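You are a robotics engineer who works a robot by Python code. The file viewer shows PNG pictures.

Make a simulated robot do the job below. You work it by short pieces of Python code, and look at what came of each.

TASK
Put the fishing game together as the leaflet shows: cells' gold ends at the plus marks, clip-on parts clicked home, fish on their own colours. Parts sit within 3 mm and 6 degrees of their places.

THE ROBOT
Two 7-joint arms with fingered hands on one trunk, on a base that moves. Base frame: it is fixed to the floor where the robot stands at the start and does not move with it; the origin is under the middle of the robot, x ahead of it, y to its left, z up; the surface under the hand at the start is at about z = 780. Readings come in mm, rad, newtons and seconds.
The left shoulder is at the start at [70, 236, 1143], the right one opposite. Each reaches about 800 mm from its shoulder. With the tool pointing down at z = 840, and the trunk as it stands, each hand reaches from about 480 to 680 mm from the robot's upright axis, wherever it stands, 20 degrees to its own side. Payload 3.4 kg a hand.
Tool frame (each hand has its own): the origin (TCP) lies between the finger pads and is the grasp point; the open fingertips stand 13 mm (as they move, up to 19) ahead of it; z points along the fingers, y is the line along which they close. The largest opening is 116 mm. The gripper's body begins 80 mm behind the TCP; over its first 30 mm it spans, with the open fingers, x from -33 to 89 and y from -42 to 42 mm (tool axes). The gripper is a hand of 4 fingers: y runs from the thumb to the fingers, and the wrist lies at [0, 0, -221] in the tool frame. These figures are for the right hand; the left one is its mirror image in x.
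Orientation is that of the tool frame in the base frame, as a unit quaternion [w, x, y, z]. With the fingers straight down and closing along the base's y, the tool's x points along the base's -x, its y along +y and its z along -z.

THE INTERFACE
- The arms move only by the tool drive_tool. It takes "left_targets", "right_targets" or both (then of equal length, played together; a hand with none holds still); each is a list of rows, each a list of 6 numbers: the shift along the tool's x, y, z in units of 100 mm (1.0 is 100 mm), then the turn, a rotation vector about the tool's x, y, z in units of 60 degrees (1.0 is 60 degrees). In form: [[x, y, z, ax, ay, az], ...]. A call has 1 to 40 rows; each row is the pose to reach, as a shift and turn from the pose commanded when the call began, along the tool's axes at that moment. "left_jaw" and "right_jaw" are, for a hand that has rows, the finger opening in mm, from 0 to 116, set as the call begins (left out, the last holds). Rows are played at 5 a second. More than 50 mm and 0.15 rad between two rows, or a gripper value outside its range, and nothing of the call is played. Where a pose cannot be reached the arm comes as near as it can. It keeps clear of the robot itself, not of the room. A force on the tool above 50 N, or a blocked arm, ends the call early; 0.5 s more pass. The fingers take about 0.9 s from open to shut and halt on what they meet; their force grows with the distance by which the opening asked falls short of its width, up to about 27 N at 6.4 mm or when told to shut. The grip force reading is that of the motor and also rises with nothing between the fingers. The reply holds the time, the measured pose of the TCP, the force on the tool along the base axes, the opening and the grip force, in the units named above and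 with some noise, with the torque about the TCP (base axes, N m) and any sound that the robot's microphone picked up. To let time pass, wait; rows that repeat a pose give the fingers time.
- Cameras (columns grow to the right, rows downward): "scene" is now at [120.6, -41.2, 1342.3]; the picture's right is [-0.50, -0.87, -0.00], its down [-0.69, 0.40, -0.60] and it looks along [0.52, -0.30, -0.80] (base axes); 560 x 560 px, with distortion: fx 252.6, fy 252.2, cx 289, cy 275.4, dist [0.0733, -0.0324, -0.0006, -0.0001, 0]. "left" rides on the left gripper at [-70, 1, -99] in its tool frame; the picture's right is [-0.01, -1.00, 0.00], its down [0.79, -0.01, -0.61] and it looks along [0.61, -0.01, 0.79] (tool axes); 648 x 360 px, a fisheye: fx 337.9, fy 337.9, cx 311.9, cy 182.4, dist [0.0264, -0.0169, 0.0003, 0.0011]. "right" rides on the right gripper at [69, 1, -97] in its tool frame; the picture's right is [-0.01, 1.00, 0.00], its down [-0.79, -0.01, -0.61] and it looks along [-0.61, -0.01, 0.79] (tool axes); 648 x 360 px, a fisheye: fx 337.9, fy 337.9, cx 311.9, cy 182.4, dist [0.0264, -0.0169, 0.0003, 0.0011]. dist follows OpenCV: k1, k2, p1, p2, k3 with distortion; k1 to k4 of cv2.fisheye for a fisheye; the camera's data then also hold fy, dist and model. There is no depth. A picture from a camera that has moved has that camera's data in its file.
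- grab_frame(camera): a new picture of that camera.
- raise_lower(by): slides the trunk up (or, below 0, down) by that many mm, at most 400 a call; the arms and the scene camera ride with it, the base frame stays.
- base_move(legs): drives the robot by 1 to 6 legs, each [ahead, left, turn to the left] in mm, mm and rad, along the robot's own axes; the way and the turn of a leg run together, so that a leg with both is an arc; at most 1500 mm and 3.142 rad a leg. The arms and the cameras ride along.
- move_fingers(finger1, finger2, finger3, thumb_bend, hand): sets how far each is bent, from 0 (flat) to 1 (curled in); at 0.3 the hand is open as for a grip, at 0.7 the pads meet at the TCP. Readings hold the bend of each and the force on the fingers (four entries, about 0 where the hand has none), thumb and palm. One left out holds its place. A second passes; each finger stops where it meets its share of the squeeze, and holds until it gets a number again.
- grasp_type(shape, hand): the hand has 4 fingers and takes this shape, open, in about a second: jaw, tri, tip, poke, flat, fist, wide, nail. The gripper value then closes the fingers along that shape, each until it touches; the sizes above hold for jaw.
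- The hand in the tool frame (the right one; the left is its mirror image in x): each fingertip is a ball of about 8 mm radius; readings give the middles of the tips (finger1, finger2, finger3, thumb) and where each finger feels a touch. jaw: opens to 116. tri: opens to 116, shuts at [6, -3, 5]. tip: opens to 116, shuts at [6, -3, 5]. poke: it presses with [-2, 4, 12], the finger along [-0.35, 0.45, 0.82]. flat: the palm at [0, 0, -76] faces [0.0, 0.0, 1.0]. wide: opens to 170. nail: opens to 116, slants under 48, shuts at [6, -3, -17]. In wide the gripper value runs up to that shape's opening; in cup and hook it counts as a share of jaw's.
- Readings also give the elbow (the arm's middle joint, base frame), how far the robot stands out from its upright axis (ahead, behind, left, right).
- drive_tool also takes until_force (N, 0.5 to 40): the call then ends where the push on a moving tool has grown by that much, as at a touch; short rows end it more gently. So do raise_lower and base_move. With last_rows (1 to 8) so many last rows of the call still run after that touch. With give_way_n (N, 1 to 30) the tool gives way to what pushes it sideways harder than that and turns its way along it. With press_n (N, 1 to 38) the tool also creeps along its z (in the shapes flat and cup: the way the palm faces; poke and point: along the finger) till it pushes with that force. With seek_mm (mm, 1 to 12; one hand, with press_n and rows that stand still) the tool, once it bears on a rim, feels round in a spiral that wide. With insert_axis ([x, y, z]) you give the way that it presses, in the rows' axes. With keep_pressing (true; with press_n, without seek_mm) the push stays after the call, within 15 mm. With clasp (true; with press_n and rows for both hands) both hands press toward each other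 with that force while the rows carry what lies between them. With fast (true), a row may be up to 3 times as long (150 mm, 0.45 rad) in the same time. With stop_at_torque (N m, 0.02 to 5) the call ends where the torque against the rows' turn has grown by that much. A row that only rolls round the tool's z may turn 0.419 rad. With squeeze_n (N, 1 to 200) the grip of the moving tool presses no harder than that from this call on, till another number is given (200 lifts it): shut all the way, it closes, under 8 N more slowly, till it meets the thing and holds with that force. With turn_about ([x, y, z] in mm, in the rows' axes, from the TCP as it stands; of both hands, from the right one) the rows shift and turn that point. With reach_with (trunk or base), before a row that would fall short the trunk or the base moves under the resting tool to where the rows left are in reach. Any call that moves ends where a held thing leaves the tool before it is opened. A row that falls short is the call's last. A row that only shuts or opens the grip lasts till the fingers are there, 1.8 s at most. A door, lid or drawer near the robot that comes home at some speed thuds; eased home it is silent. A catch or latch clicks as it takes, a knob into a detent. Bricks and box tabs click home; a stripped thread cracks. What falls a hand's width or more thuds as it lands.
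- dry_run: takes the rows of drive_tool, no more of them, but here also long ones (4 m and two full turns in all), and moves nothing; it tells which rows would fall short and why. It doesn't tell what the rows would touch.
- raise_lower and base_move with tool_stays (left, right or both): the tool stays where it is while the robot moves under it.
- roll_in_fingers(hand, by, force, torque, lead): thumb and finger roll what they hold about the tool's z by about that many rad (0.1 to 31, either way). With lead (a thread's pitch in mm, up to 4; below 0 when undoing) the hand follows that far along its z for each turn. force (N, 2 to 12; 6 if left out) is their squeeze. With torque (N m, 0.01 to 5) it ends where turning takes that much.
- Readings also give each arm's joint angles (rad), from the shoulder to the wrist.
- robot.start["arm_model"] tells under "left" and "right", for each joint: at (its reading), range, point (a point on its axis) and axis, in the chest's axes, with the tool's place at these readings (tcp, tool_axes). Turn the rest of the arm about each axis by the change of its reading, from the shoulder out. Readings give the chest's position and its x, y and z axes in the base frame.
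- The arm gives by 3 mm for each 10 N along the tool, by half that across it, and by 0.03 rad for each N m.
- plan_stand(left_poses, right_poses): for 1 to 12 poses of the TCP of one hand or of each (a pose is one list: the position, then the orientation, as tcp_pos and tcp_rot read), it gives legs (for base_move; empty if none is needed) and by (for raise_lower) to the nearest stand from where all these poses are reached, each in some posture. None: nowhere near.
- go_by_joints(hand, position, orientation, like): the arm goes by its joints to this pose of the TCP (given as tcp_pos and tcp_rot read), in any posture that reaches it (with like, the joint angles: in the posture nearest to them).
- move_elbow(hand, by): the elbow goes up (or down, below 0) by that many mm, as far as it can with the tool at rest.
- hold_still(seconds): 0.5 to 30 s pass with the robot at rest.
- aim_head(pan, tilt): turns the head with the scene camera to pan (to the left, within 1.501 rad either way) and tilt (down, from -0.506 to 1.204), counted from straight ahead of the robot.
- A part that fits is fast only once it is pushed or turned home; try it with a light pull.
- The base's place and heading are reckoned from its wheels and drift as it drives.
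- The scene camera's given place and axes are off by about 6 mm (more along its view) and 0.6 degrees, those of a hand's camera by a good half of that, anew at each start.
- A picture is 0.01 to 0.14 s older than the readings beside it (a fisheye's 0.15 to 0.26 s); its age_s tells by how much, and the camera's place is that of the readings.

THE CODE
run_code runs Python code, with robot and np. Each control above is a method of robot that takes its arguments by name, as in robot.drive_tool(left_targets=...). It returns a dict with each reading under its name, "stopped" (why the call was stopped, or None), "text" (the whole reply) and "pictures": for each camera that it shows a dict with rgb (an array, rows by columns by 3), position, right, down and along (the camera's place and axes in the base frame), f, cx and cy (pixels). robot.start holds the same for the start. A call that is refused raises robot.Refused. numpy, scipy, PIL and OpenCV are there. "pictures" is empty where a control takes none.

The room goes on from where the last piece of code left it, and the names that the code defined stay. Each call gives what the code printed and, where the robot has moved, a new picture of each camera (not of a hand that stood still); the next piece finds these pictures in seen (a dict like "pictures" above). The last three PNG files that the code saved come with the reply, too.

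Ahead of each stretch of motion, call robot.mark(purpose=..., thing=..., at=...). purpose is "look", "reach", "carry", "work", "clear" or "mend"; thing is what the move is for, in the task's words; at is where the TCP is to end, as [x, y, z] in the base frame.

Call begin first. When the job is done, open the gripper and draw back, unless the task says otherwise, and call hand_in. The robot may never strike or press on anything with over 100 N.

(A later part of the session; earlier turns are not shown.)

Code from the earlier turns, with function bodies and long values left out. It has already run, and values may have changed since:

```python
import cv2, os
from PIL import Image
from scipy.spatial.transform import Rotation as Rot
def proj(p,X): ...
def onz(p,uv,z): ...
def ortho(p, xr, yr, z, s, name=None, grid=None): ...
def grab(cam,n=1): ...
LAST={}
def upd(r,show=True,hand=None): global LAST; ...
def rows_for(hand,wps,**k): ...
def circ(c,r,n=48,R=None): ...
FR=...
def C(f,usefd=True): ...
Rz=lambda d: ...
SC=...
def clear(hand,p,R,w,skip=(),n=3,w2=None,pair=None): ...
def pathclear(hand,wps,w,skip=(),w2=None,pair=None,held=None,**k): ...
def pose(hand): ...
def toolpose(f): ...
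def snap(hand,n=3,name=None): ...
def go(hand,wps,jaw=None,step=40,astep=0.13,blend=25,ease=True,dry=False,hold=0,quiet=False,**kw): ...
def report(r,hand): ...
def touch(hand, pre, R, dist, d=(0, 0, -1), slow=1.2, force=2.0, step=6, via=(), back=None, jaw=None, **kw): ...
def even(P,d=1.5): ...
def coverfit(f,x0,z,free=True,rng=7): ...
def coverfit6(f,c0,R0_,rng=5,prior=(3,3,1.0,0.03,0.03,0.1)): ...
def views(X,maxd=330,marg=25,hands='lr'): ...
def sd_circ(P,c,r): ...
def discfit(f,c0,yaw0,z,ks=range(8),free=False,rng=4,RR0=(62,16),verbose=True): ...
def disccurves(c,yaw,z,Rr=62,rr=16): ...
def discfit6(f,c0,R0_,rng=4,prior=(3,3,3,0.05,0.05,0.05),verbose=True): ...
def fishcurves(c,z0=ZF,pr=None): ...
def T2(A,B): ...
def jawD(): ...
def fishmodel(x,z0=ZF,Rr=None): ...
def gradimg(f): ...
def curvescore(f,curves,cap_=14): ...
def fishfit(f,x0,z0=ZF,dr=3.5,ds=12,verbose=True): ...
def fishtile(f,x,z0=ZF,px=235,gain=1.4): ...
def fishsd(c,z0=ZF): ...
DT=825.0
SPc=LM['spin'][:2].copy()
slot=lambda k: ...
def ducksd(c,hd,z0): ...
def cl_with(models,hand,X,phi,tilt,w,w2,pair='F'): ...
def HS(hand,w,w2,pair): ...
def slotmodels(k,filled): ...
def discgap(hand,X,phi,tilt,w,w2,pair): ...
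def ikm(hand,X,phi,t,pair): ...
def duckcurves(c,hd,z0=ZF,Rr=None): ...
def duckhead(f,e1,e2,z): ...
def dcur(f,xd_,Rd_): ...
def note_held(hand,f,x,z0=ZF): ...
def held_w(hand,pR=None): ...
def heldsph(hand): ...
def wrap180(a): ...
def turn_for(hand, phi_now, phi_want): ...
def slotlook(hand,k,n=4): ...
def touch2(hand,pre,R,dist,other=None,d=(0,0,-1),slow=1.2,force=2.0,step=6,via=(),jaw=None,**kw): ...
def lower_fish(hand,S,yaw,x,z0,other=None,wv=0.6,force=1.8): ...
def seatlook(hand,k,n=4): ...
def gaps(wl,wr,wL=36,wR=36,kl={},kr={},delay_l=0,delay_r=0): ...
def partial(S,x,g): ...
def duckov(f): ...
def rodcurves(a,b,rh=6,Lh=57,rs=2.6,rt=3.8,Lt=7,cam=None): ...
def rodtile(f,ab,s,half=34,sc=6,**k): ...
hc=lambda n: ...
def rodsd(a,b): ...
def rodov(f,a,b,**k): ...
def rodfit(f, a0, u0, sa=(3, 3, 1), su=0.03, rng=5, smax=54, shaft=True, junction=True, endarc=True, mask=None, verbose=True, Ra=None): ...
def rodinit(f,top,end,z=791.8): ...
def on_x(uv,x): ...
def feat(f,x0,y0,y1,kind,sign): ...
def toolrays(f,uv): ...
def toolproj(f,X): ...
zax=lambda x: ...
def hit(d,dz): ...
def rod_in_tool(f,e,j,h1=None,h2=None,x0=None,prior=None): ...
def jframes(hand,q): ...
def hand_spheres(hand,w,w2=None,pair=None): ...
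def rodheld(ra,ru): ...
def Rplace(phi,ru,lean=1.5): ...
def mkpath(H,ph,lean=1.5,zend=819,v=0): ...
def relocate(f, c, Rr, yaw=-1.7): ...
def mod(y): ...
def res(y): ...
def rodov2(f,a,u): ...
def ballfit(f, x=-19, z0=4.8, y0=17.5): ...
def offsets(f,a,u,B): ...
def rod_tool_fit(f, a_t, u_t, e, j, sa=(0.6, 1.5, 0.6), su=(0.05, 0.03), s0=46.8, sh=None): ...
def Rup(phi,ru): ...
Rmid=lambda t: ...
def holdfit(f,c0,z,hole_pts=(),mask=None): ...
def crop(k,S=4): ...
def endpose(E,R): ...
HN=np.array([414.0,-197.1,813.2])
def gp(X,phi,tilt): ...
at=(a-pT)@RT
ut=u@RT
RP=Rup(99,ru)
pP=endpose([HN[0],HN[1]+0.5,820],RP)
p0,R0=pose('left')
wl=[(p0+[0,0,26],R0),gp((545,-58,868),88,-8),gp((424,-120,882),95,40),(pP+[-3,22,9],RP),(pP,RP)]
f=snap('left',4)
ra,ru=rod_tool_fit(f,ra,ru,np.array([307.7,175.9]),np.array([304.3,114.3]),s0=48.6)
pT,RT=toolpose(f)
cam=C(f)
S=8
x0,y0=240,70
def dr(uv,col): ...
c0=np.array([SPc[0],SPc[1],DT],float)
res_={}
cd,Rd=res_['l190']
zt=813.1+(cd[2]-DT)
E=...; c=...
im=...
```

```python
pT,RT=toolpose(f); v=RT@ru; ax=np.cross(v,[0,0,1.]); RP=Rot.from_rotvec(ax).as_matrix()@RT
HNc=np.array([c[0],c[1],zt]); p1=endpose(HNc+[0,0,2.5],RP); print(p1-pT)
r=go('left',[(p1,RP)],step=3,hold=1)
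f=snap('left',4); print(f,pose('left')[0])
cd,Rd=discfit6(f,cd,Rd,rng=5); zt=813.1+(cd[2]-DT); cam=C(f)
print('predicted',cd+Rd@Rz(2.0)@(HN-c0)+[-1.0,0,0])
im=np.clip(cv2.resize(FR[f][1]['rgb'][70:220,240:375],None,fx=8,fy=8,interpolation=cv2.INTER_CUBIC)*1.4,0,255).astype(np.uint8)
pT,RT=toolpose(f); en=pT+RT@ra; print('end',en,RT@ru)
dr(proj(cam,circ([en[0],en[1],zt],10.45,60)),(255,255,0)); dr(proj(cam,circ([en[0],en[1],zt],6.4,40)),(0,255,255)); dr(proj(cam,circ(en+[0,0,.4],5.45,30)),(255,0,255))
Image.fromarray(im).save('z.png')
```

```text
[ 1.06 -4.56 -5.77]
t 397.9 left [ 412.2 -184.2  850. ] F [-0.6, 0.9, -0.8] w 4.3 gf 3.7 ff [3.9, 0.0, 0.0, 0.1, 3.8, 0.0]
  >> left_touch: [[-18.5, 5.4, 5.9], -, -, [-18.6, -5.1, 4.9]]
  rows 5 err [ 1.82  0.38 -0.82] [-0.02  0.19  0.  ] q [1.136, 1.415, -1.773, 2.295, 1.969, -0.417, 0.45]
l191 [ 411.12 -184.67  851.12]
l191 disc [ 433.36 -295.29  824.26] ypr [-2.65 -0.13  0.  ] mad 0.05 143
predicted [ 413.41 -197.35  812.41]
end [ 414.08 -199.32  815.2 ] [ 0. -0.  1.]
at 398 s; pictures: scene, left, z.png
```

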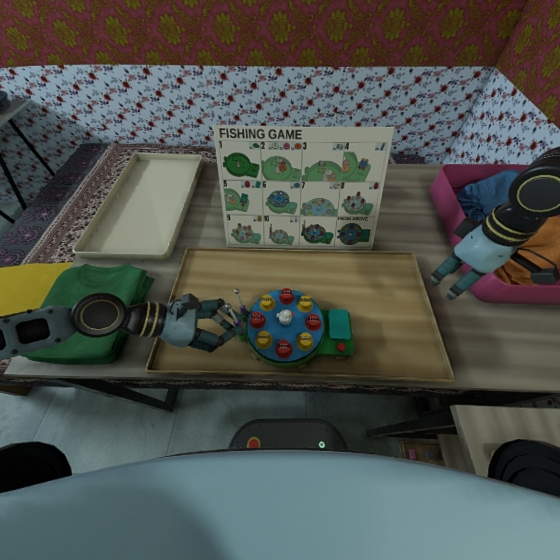

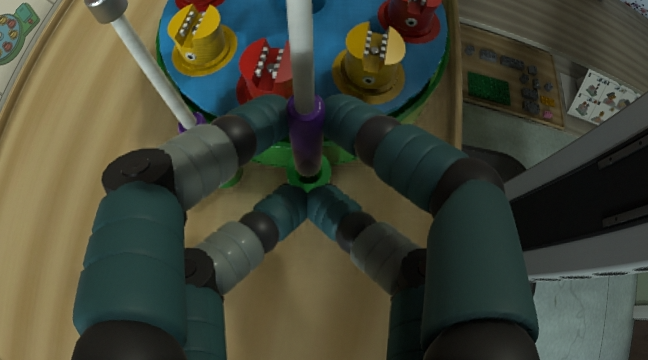

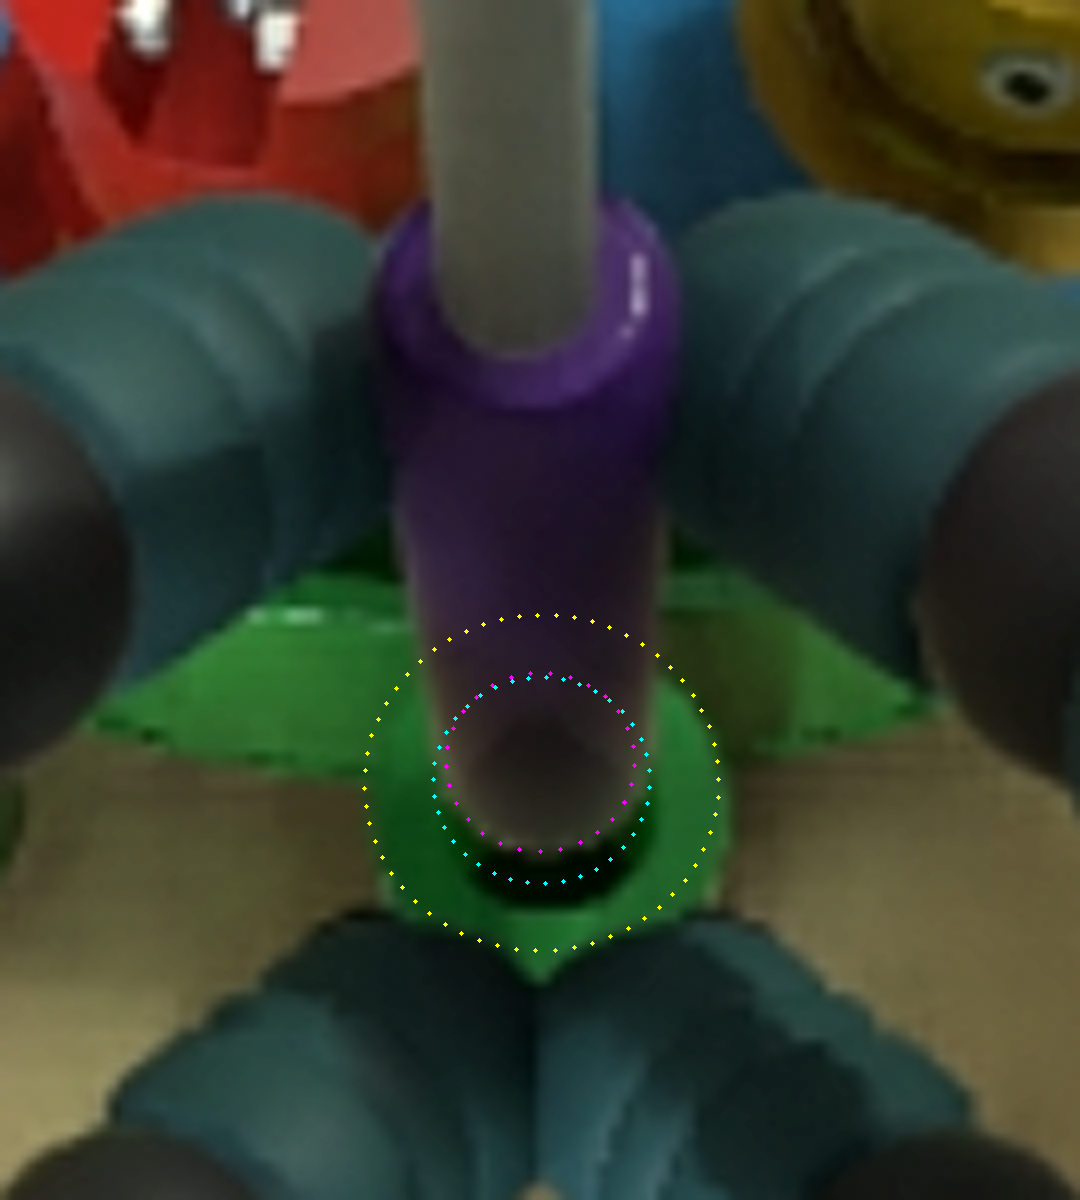

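```python
c,E,E2=holdfit(f,[413.4,-197.5],zt,mask=lambda E,k:((E[:,1]>163)&(E[:,1]<180)&(np.abs(E[:,0]-307)>17)) if k==0 else (E[:,1]>174))
print(c,c-en[:2])
im=np.clip(cv2.resize(FR[f][1]['rgb'][70:220,240:375],None,fx=8,fy=8,interpolation=cv2.INTER_CUBIC)*1.4,0,255).astype(np.uint8)
dr(E,(255,0,0)); dr(E2,(255,0,0)); dr(proj(cam,circ([*c,zt],10.45,60)),(255,255,0)); dr(proj(cam,circ([*c,zt],6.4,40)),(0,255,255))
Image.fromarray(im).save('z.png')
f2=snap('left',3); discfit6(f2,cd,Rd,rng=4); print(toolpose(f2)[0],toolpose(f)[0]); print(np.abs(FR[f2][1]['rgb'].astype(float)-FR[f][1]['rgb']).mean())
```

```text
holder [ 413.36 -197.71   10.57    6.39] 19 22
[ 413.36 -197.71] [-0.72  1.61]
l192 disc [ 433.71 -295.34  824.47] ypr [-2.62 -0.1   0.03] mad 0.05 142
[ 411.42 -184.76  851.37] [ 411.12 -184.67  851.12]
1.5920010288065845
at 398 s; pictures: z.png
```

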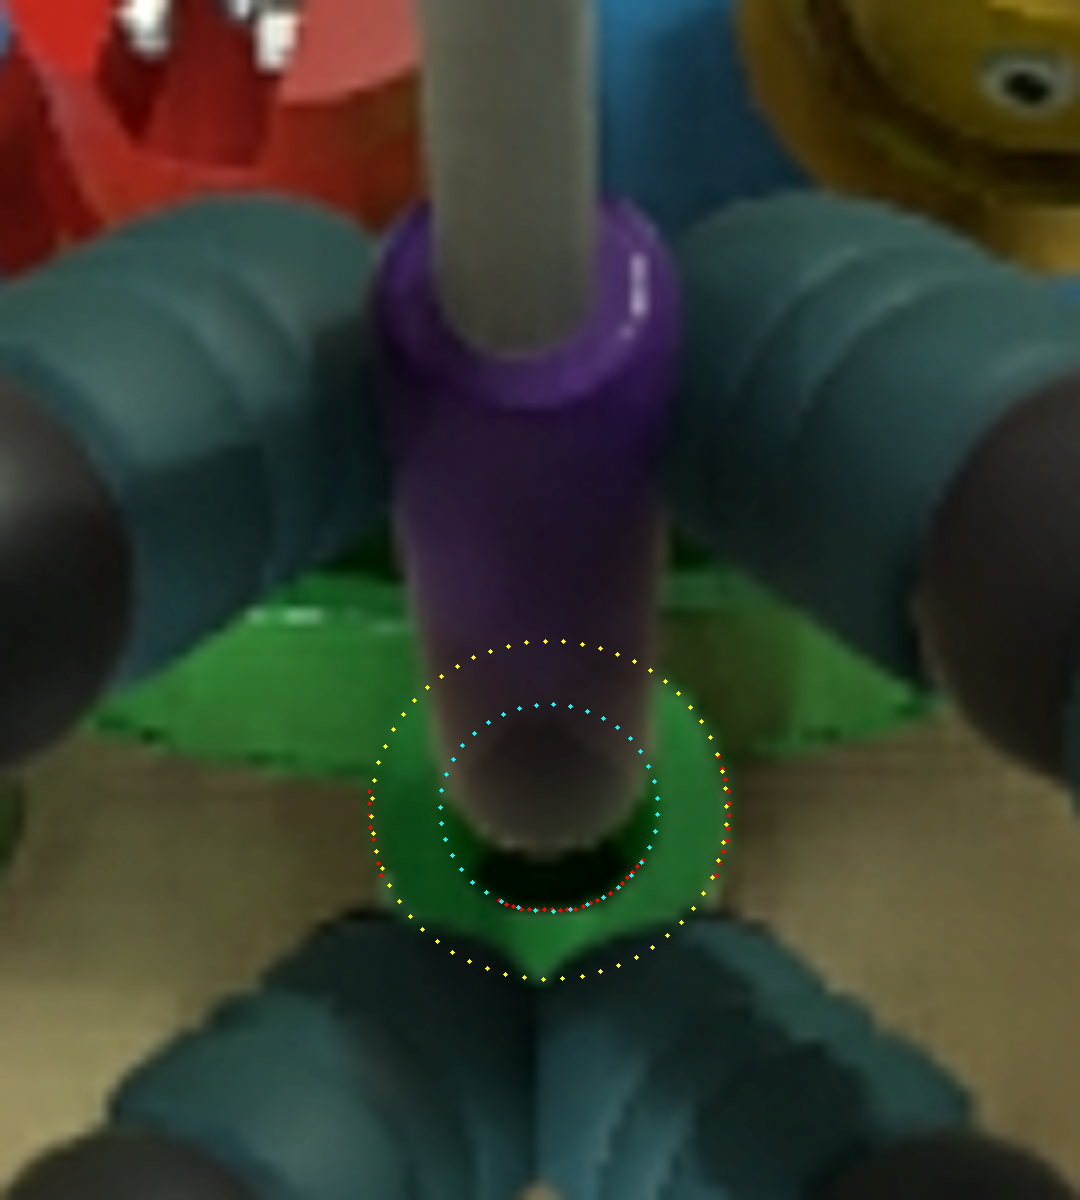

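```python
p0,R0=pose('left'); pre=p0+[-0.7,1.75,0]
r=touch('left',pre,R0,29,slow=2.0,force=1.8,step=1.0)
f=snap('left',4); print(f,pose('left')[0]); cd,Rd=discfit6(f,cd,Rd,rng=5)
pT,RT=toolpose(f); print('end',pT+RT@ra,'disc offset',cd[2]-DT)
Image.fromarray(FR[f][1]['rgb']).resize((1296,720),Image.BICUBIC).save('l.png')
Image.fromarray(np.hstack([crop('l178',7),crop(f,7)])).save('z.png')
```

```text
t 401.7 left [ 412.2 -182.7  822. ] F [-0.7, 0.2, -0.4] w 4.3 gf 3.5 ff [3.8, 0.1, 0.0, 0.0, 3.8, 0.0]
  >> left_touch: [[-18.5, 6.5, 5.3], -, -, [-19.3, -4.6, 4.6]]
  went 29.4 of 29.0 off line [1.48 0.31 0.  ] stopped None
l193 [ 410.97 -183.4   822.39]
l193 disc [ 434.02 -294.96  823.53] ypr [-2.62  0.05  0.06] mad 0.05 116
end [ 413.91 -198.04  786.46] disc offset -1.4689469675854525
at 402 s; pictures: scene, left, l.png, z.png
```

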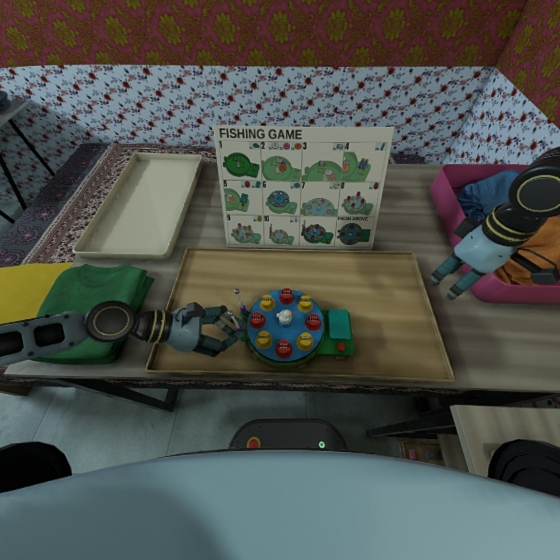

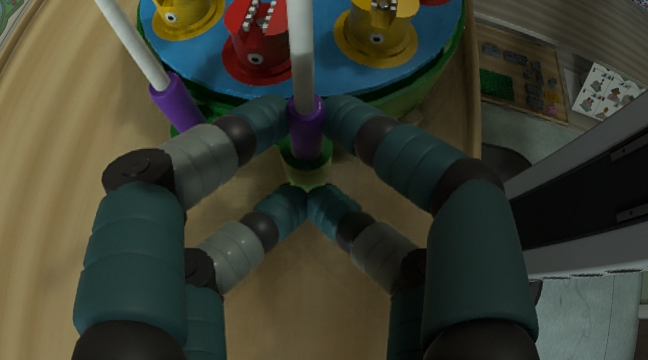

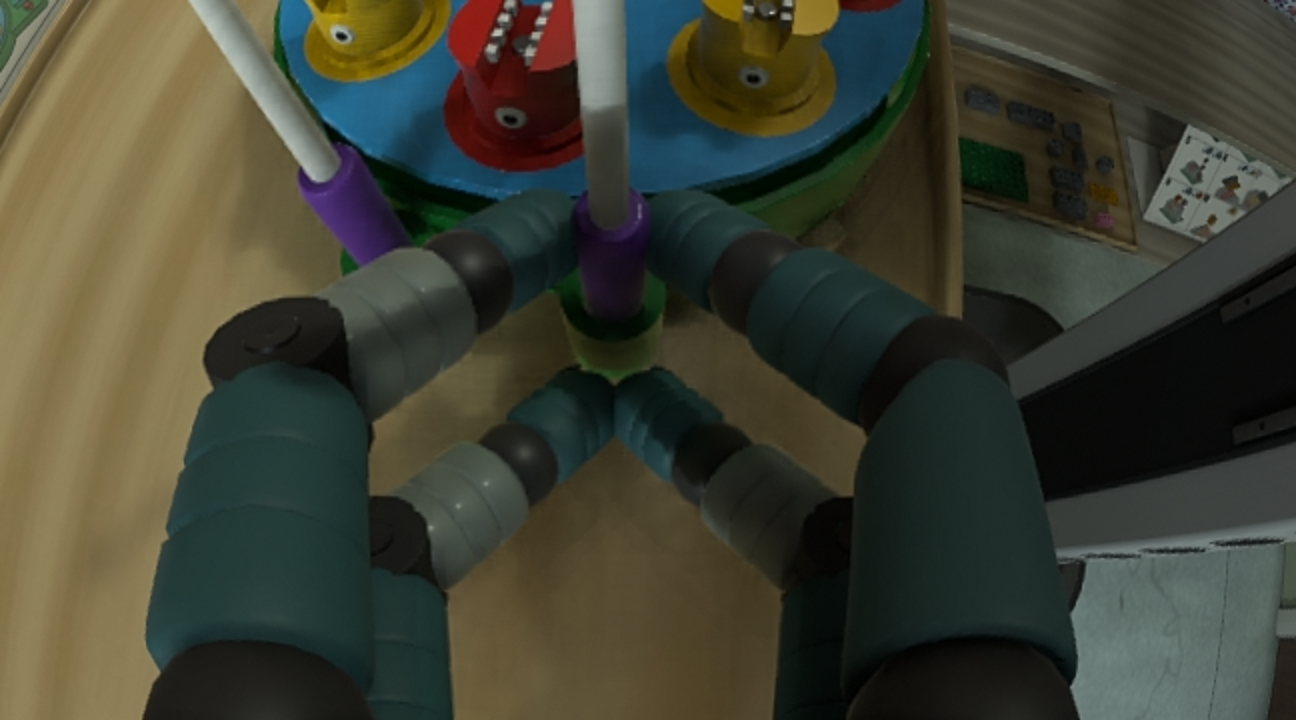

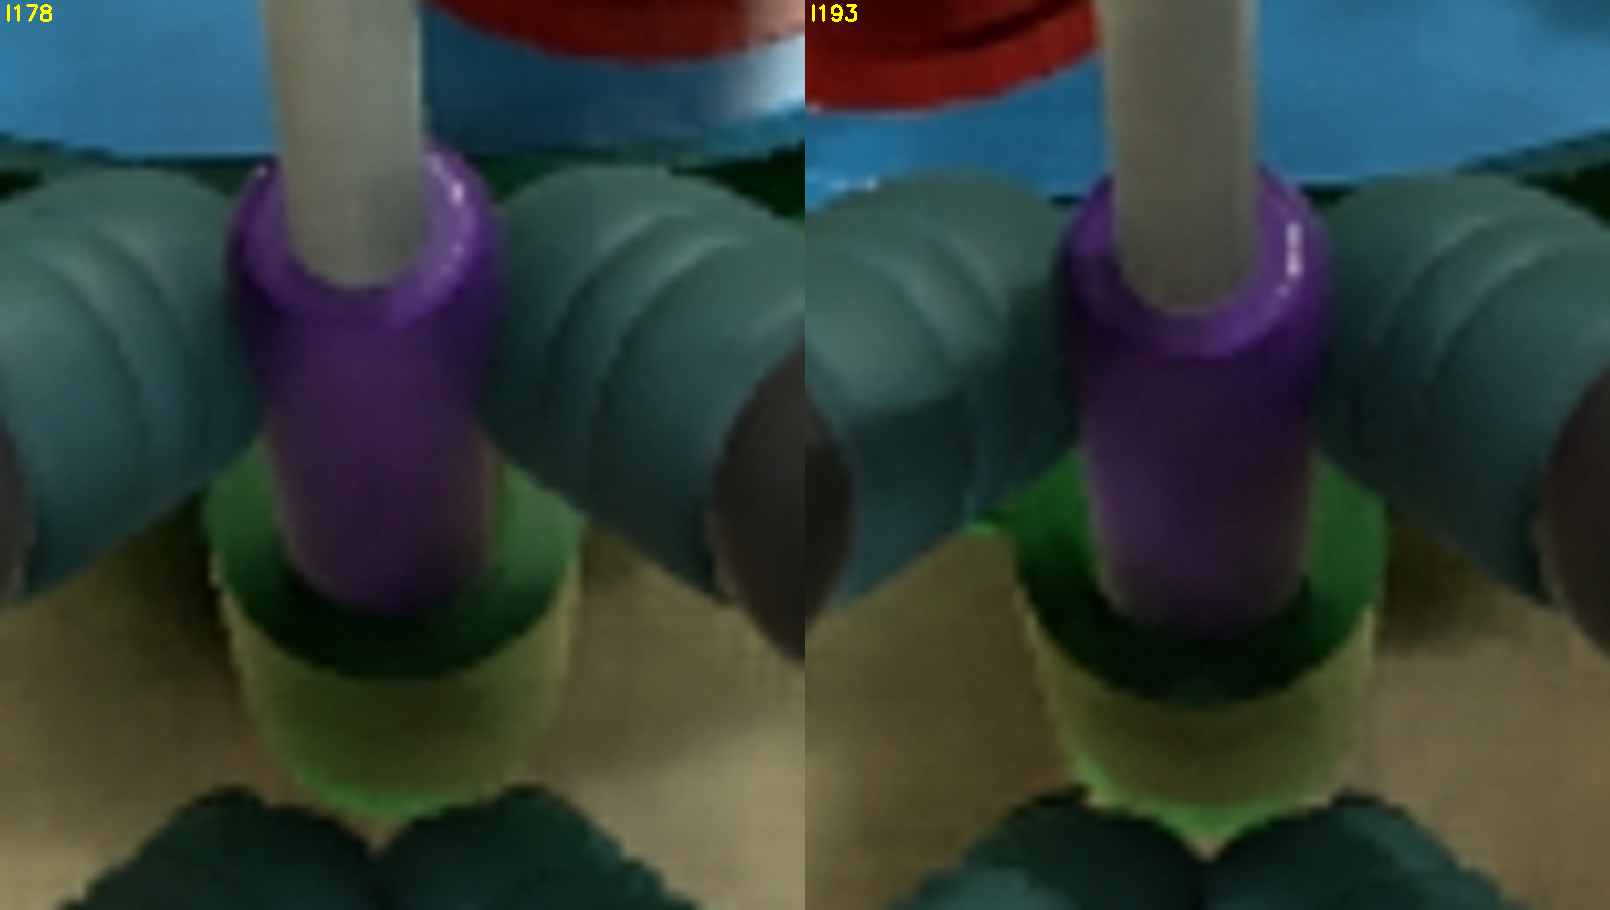

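```python
p0,R0=pose('left')
r=touch('left',p0,R0,4.5,slow=1.1,force=1.8)
f=snap('left',4); print(f,pose('left')[0]); cd,Rd=discfit6(f,cd,Rd,rng=5)
pT,RT=toolpose(f); print('end',pT+RT@ra,'disc offset',cd[2]-DT)
Image.fromarray(np.hstack([crop('l178',7),crop(f,7)])).save('z.png')
```

```text
t 402.9 left [ 410.6 -182.8  821.5] F [-0.8, 0.0, 1.8] w 3.4 gf 4.0 ff [4.8, 0.0, 0.0, 0.0, 4.2, 0.0]
  >> left_touch: [[-19.3, 5.9, 4.6], -, -, [-19.8, -5.0, 5.3]]
  >> stopped in row 3 (left hand): the force on the tool changed by as much as was asked; the commanded pose now lies on the row's line, as far along as the tool got
  went 0.9 of 4.5 off line [-0.37  0.6   0.  ] stopped stopped in row 3 (left hand): the force on the tool changed by as much as was asked; the commanded pose now lies on the row's line, as far along as the tool got
l194 [ 411.1  -183.33  821.69]
l194 disc [ 434.06 -294.67  825.13] ypr [-2.71  0.02 -0.2 ] mad 0.05 108
end [ 414.04 -197.98  785.76] disc offset 0.13225569541668847
at 403 s; pictures: scene, z.png
```

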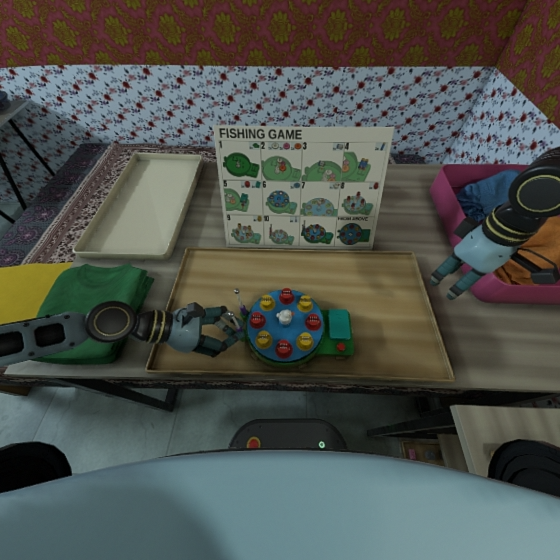

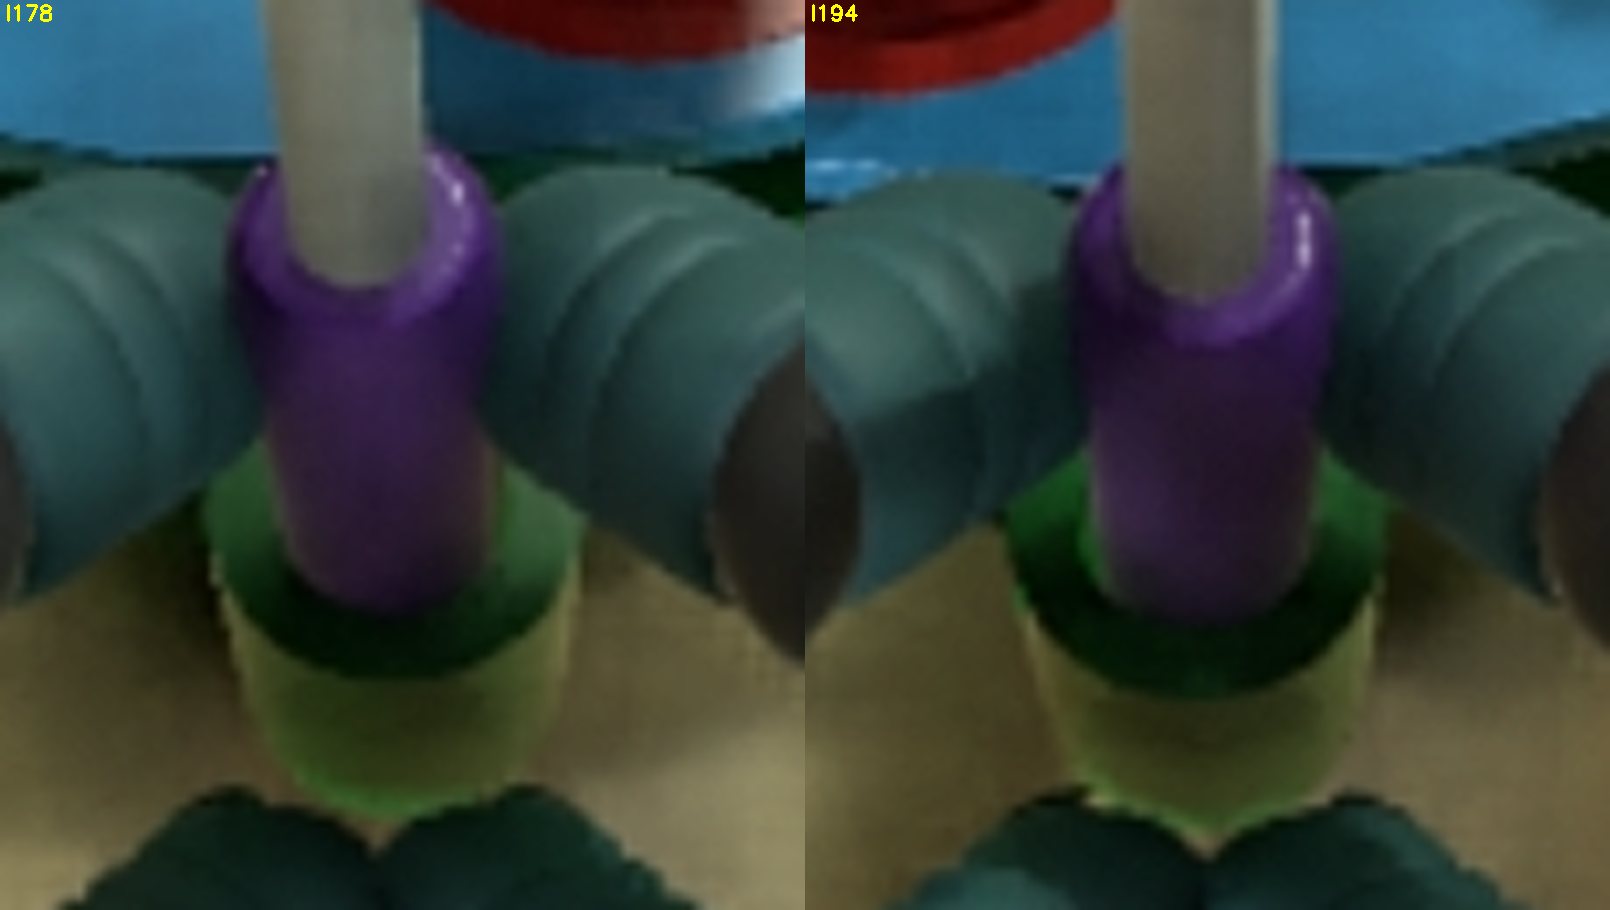

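```python
p0,R0=pose('left'); SC['rodA']=rodsd([413.8,-197.6,788.5],[413.8,-197.6,919.5])
pe=p0-135*R0[:,2]+[25,0,12]
wl=[(p0-45*R0[:,2],R0),(pe,R0)]
print(clear('left',p0,R0,28,n=5)); print(pathclear('left',wl,28,step=28,blend=18)); print(pe)
print(robot.dry_run(left_targets=rows_for('left',wl,step=28,astep=0.13,blend=18,ease=True))['text'][:120])
robot.mark(purpose='clear',thing='second rod',at=[round(float(v)) for v in pe])
r=robot.drive_tool(left_targets=[[0,0,0,0,0,0]],left_jaw=28); upd(r,show=False); report(r,'left')
f=snap('left',4); fo=f; Image.fromarray(FR[f][1]['rgb']).resize((1296,720),Image.BICUBIC).save('l0.png')
if r['left_gripper_width']>22:
    r=go('left',wl,step=28,blend=18,dry=True,hold=1)
f=snap('left',4); print(fo,f)
Image.fromarray(FR[f][1]['rgb']).resize((1296,720),Image.BICUBIC).save('l.png')
p=grab('scene',6); Image.fromarray(p['rgb'][260:390,200:380]).resize((1440,1040),Image.BICUBIC).save('s.png')
```

```text
[(8.0, 'rodA', 'tipN'), (9.5, 'disc', 'tipN'), (9.7, 'floor', 'tipF'), (11.5, 'rodF', 'midN'), (11.7, 'HN', 'tipF')]
[(8.5, 'rodA', 'tipN', [410.0, -178.0, 826.0]), (13.8, 'floor', 'tipF', [410.0, -178.0, 826.0]), (14.9, 'rodF', 'tipN', [410.0, -178.0, 826.0]), (15.9, 'HN', 'tipF', [410.0, -178.0, 826.0])]
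[418.11 -76.36 914.05]
every row is in reach
left fingertips at the last pose, as now bent (base frame): [[432.0, -90.0, 926.0], [423.0, -68.0,
t 404.0 left [ 410.4 -182.7  821. ] F [0.1, 0.0, -0.5] w 28.9 gf 0.0 ff [0.1, 0.1, 0.1, 0.0, 0.1, 0.1]
  >> left_mean force: [0.29, -0.39, 0.89]
  >> right_mean force: [0.11, 0.13, -0.21]
t 405.9 left [418.  -75.8 912.9] F [0.5, 0.1, 0.5] w 29.2 gf 0.0 ff [0.0, 0.0, 0.0, 0.0, 0.0, 0.0]
  rows 8 err [-0.11  0.56 -1.15] [-0.01  0.06 -0.1 ] q [1.161, 1.756, -1.581, 2.236, 2.395, -0.808, 0.075]
l195 l196
at 406 s; pictures: scene, left, l0.png, l.png, s.png
```

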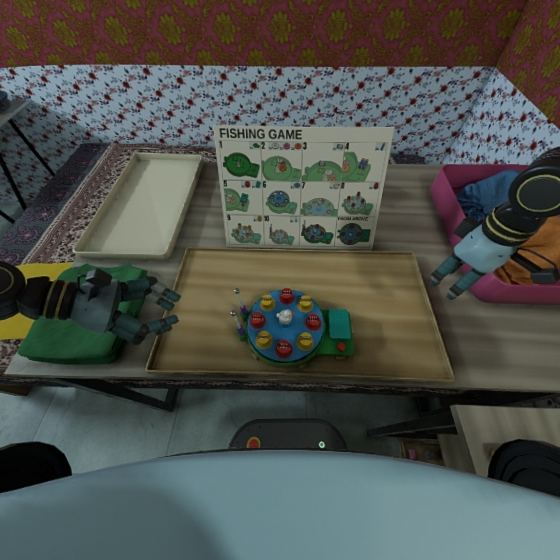

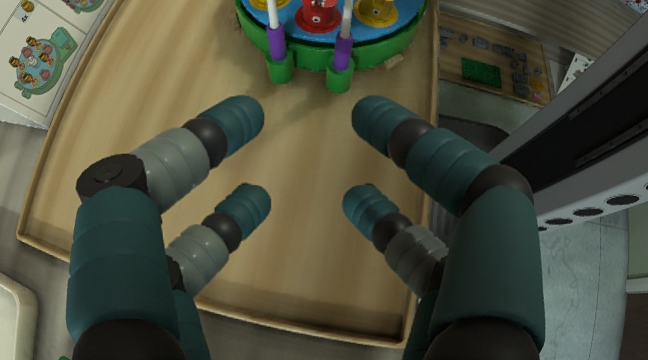

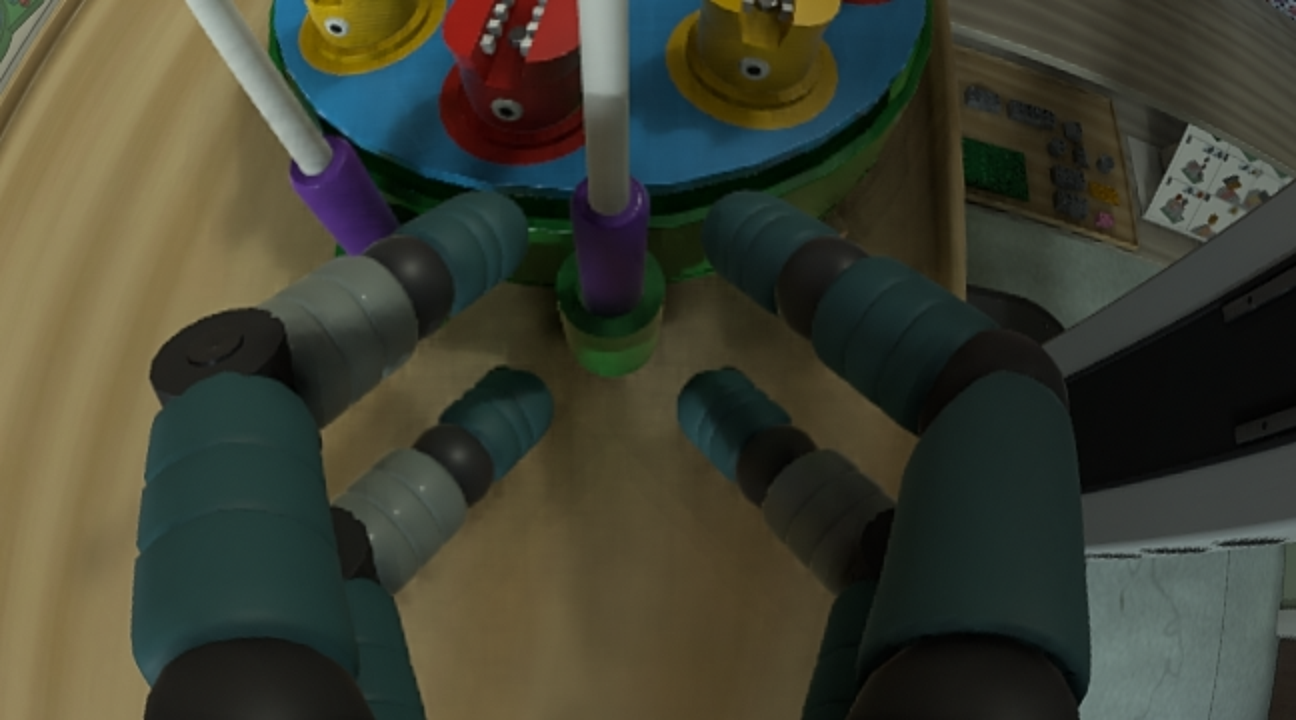

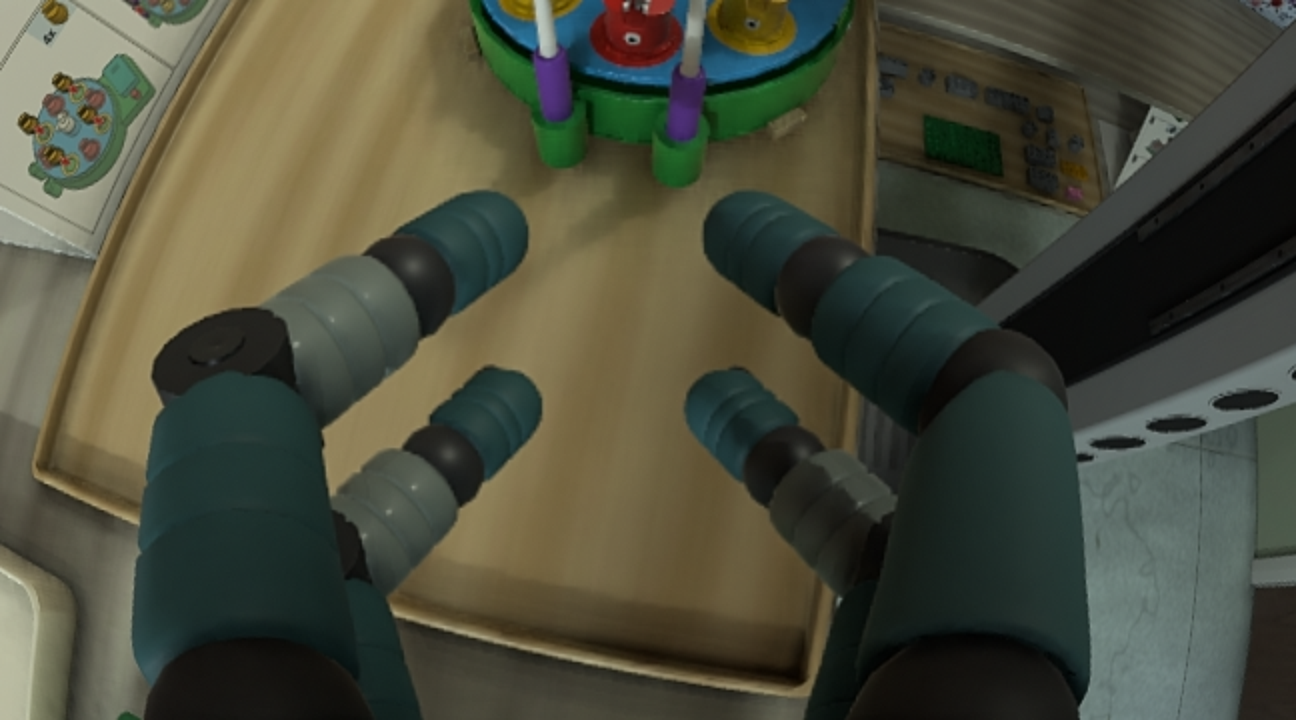

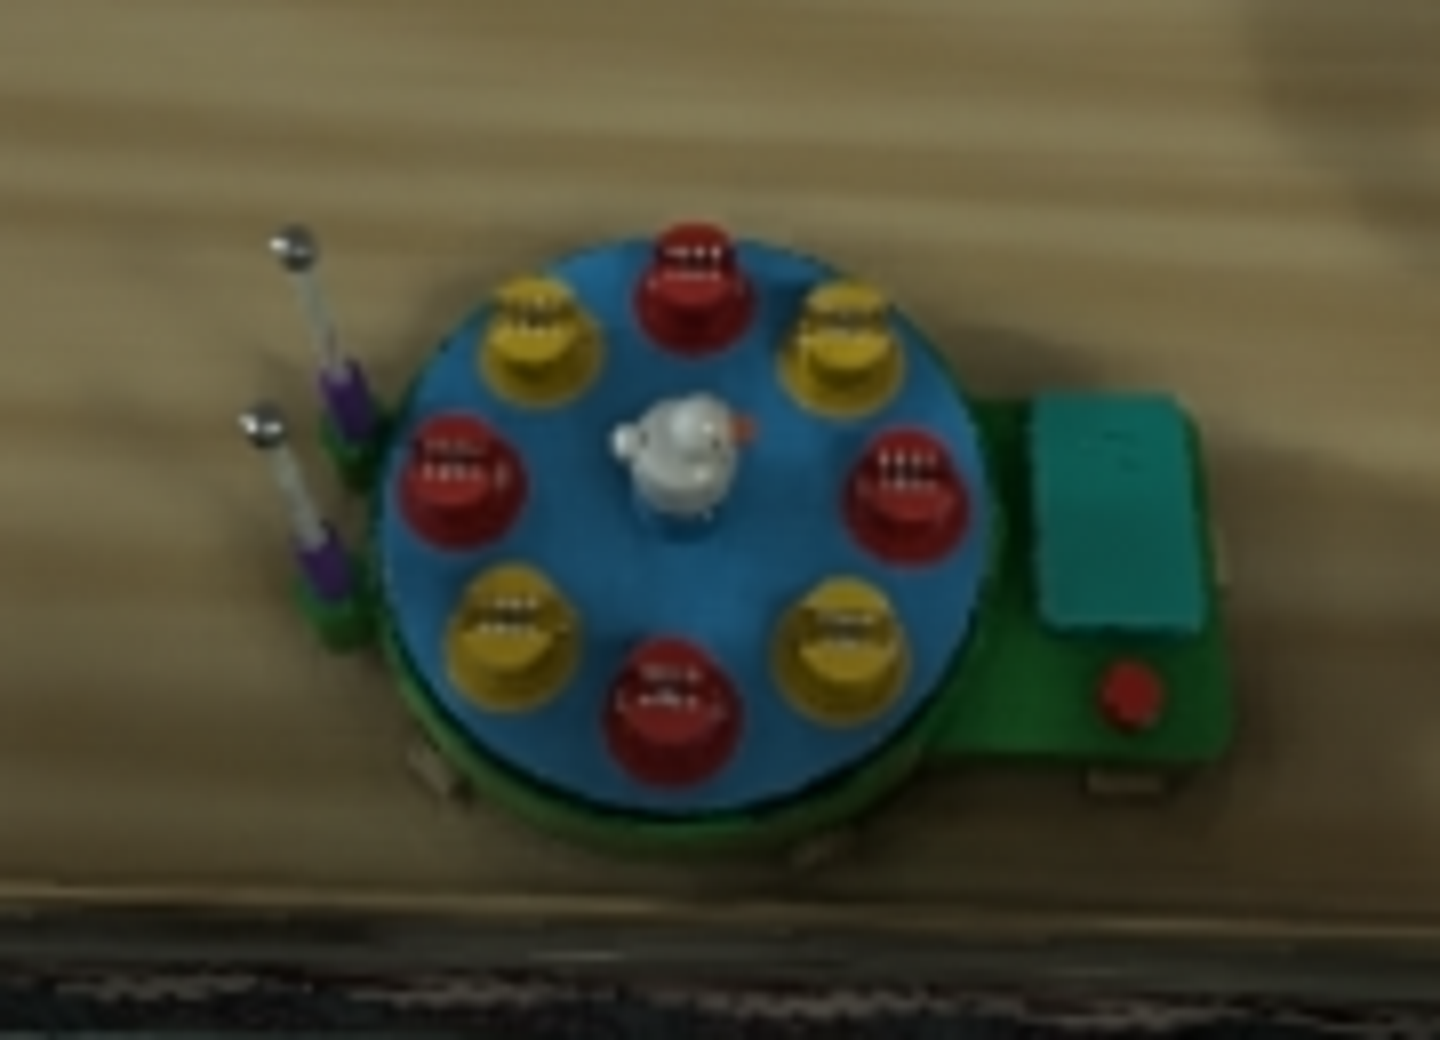

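```python
for k in ('l195','l196'):
    for n,h in (('HN',[413.8,-197.4]),('HF',[461.6,-199.0])):
        try:
            a_,u_=rodfit(k,np.array([*h,789.]),np.array([0,0,1.]),sa=(2,2,2),su=0.05,shaft=False,endarc=False,mask=None,verbose=False)
            print(k,n,'bottom',a_.round(1),'lean deg',np.degrees(np.arccos(u_[2])).round(1),u_.round(3))
        except Exception as ex: print(k,n,ex)
p=grab('scene',8)
# heads and holder tops in the head camera
for nm,uv,z in (('head F',(200+293/8-.44,260+249/8-.44),916),('head N',(200+262/8-.44,260+425/8-.44),916),('junction F',(200+339/8-.44,260+373/8-.44),844.5),('junction N',(200+315/8-.44,260+541/8-.44),844.5),('duck',(200+683/8-.44,260+465/8-.44),858)):
    print(nm,onz(p,np.array([uv]),z).round(1))
Image.fromarray(np.clip(cv2.resize(p['rgb'][120:255,210:400],None,fx=9,fy=9,interpolation=cv2.INTER_CUBIC)*1.3,0,255).astype(np.uint8)).save('s.png')
ortho(p,(330,720),(-700,20),825,2.6,'o.png')
q=grab('right',3); Image.fromarray(q['rgb']).resize((1296,720),Image.BICUBIC).save('r.png')
print(LAST['left_gripper_width'],LAST['right_gripper_width'],LAST['left_tcp_pos'],LAST['right_tcp_pos'])
```

```text
l195 HN bottom [ 414.2 -196.5  795.5] lean deg 1.6 [-0.01  0.02  1.  ]
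l195 HF bottom [ 460.3 -197.   789. ] lean deg 0.1 [-0.  0.  1.]
l196 HN bottom [ 414.8 -193.8  794.8] lean deg 1.1 [-0.02 -0.01  1.  ]
l196 HF bottom [ 461.  -191.5  799.4] lean deg 0.4 [-0.01 -0.01  1.  ]
head F [[ 456.6 -192.2  916. ]]
head N [[ 409.3 -190.4  916. ]]
junction F [[ 458.8 -192.3  844.5]]
junction N [[ 410.  -191.   844.5]]
duck [[ 424.7 -287.3  858. ]]
29.2 35.4 [418.0, -75.8, 912.9] [472.9, -620.7, 930.7]
at 406 s; pictures: s.png, o.png, r.png
```

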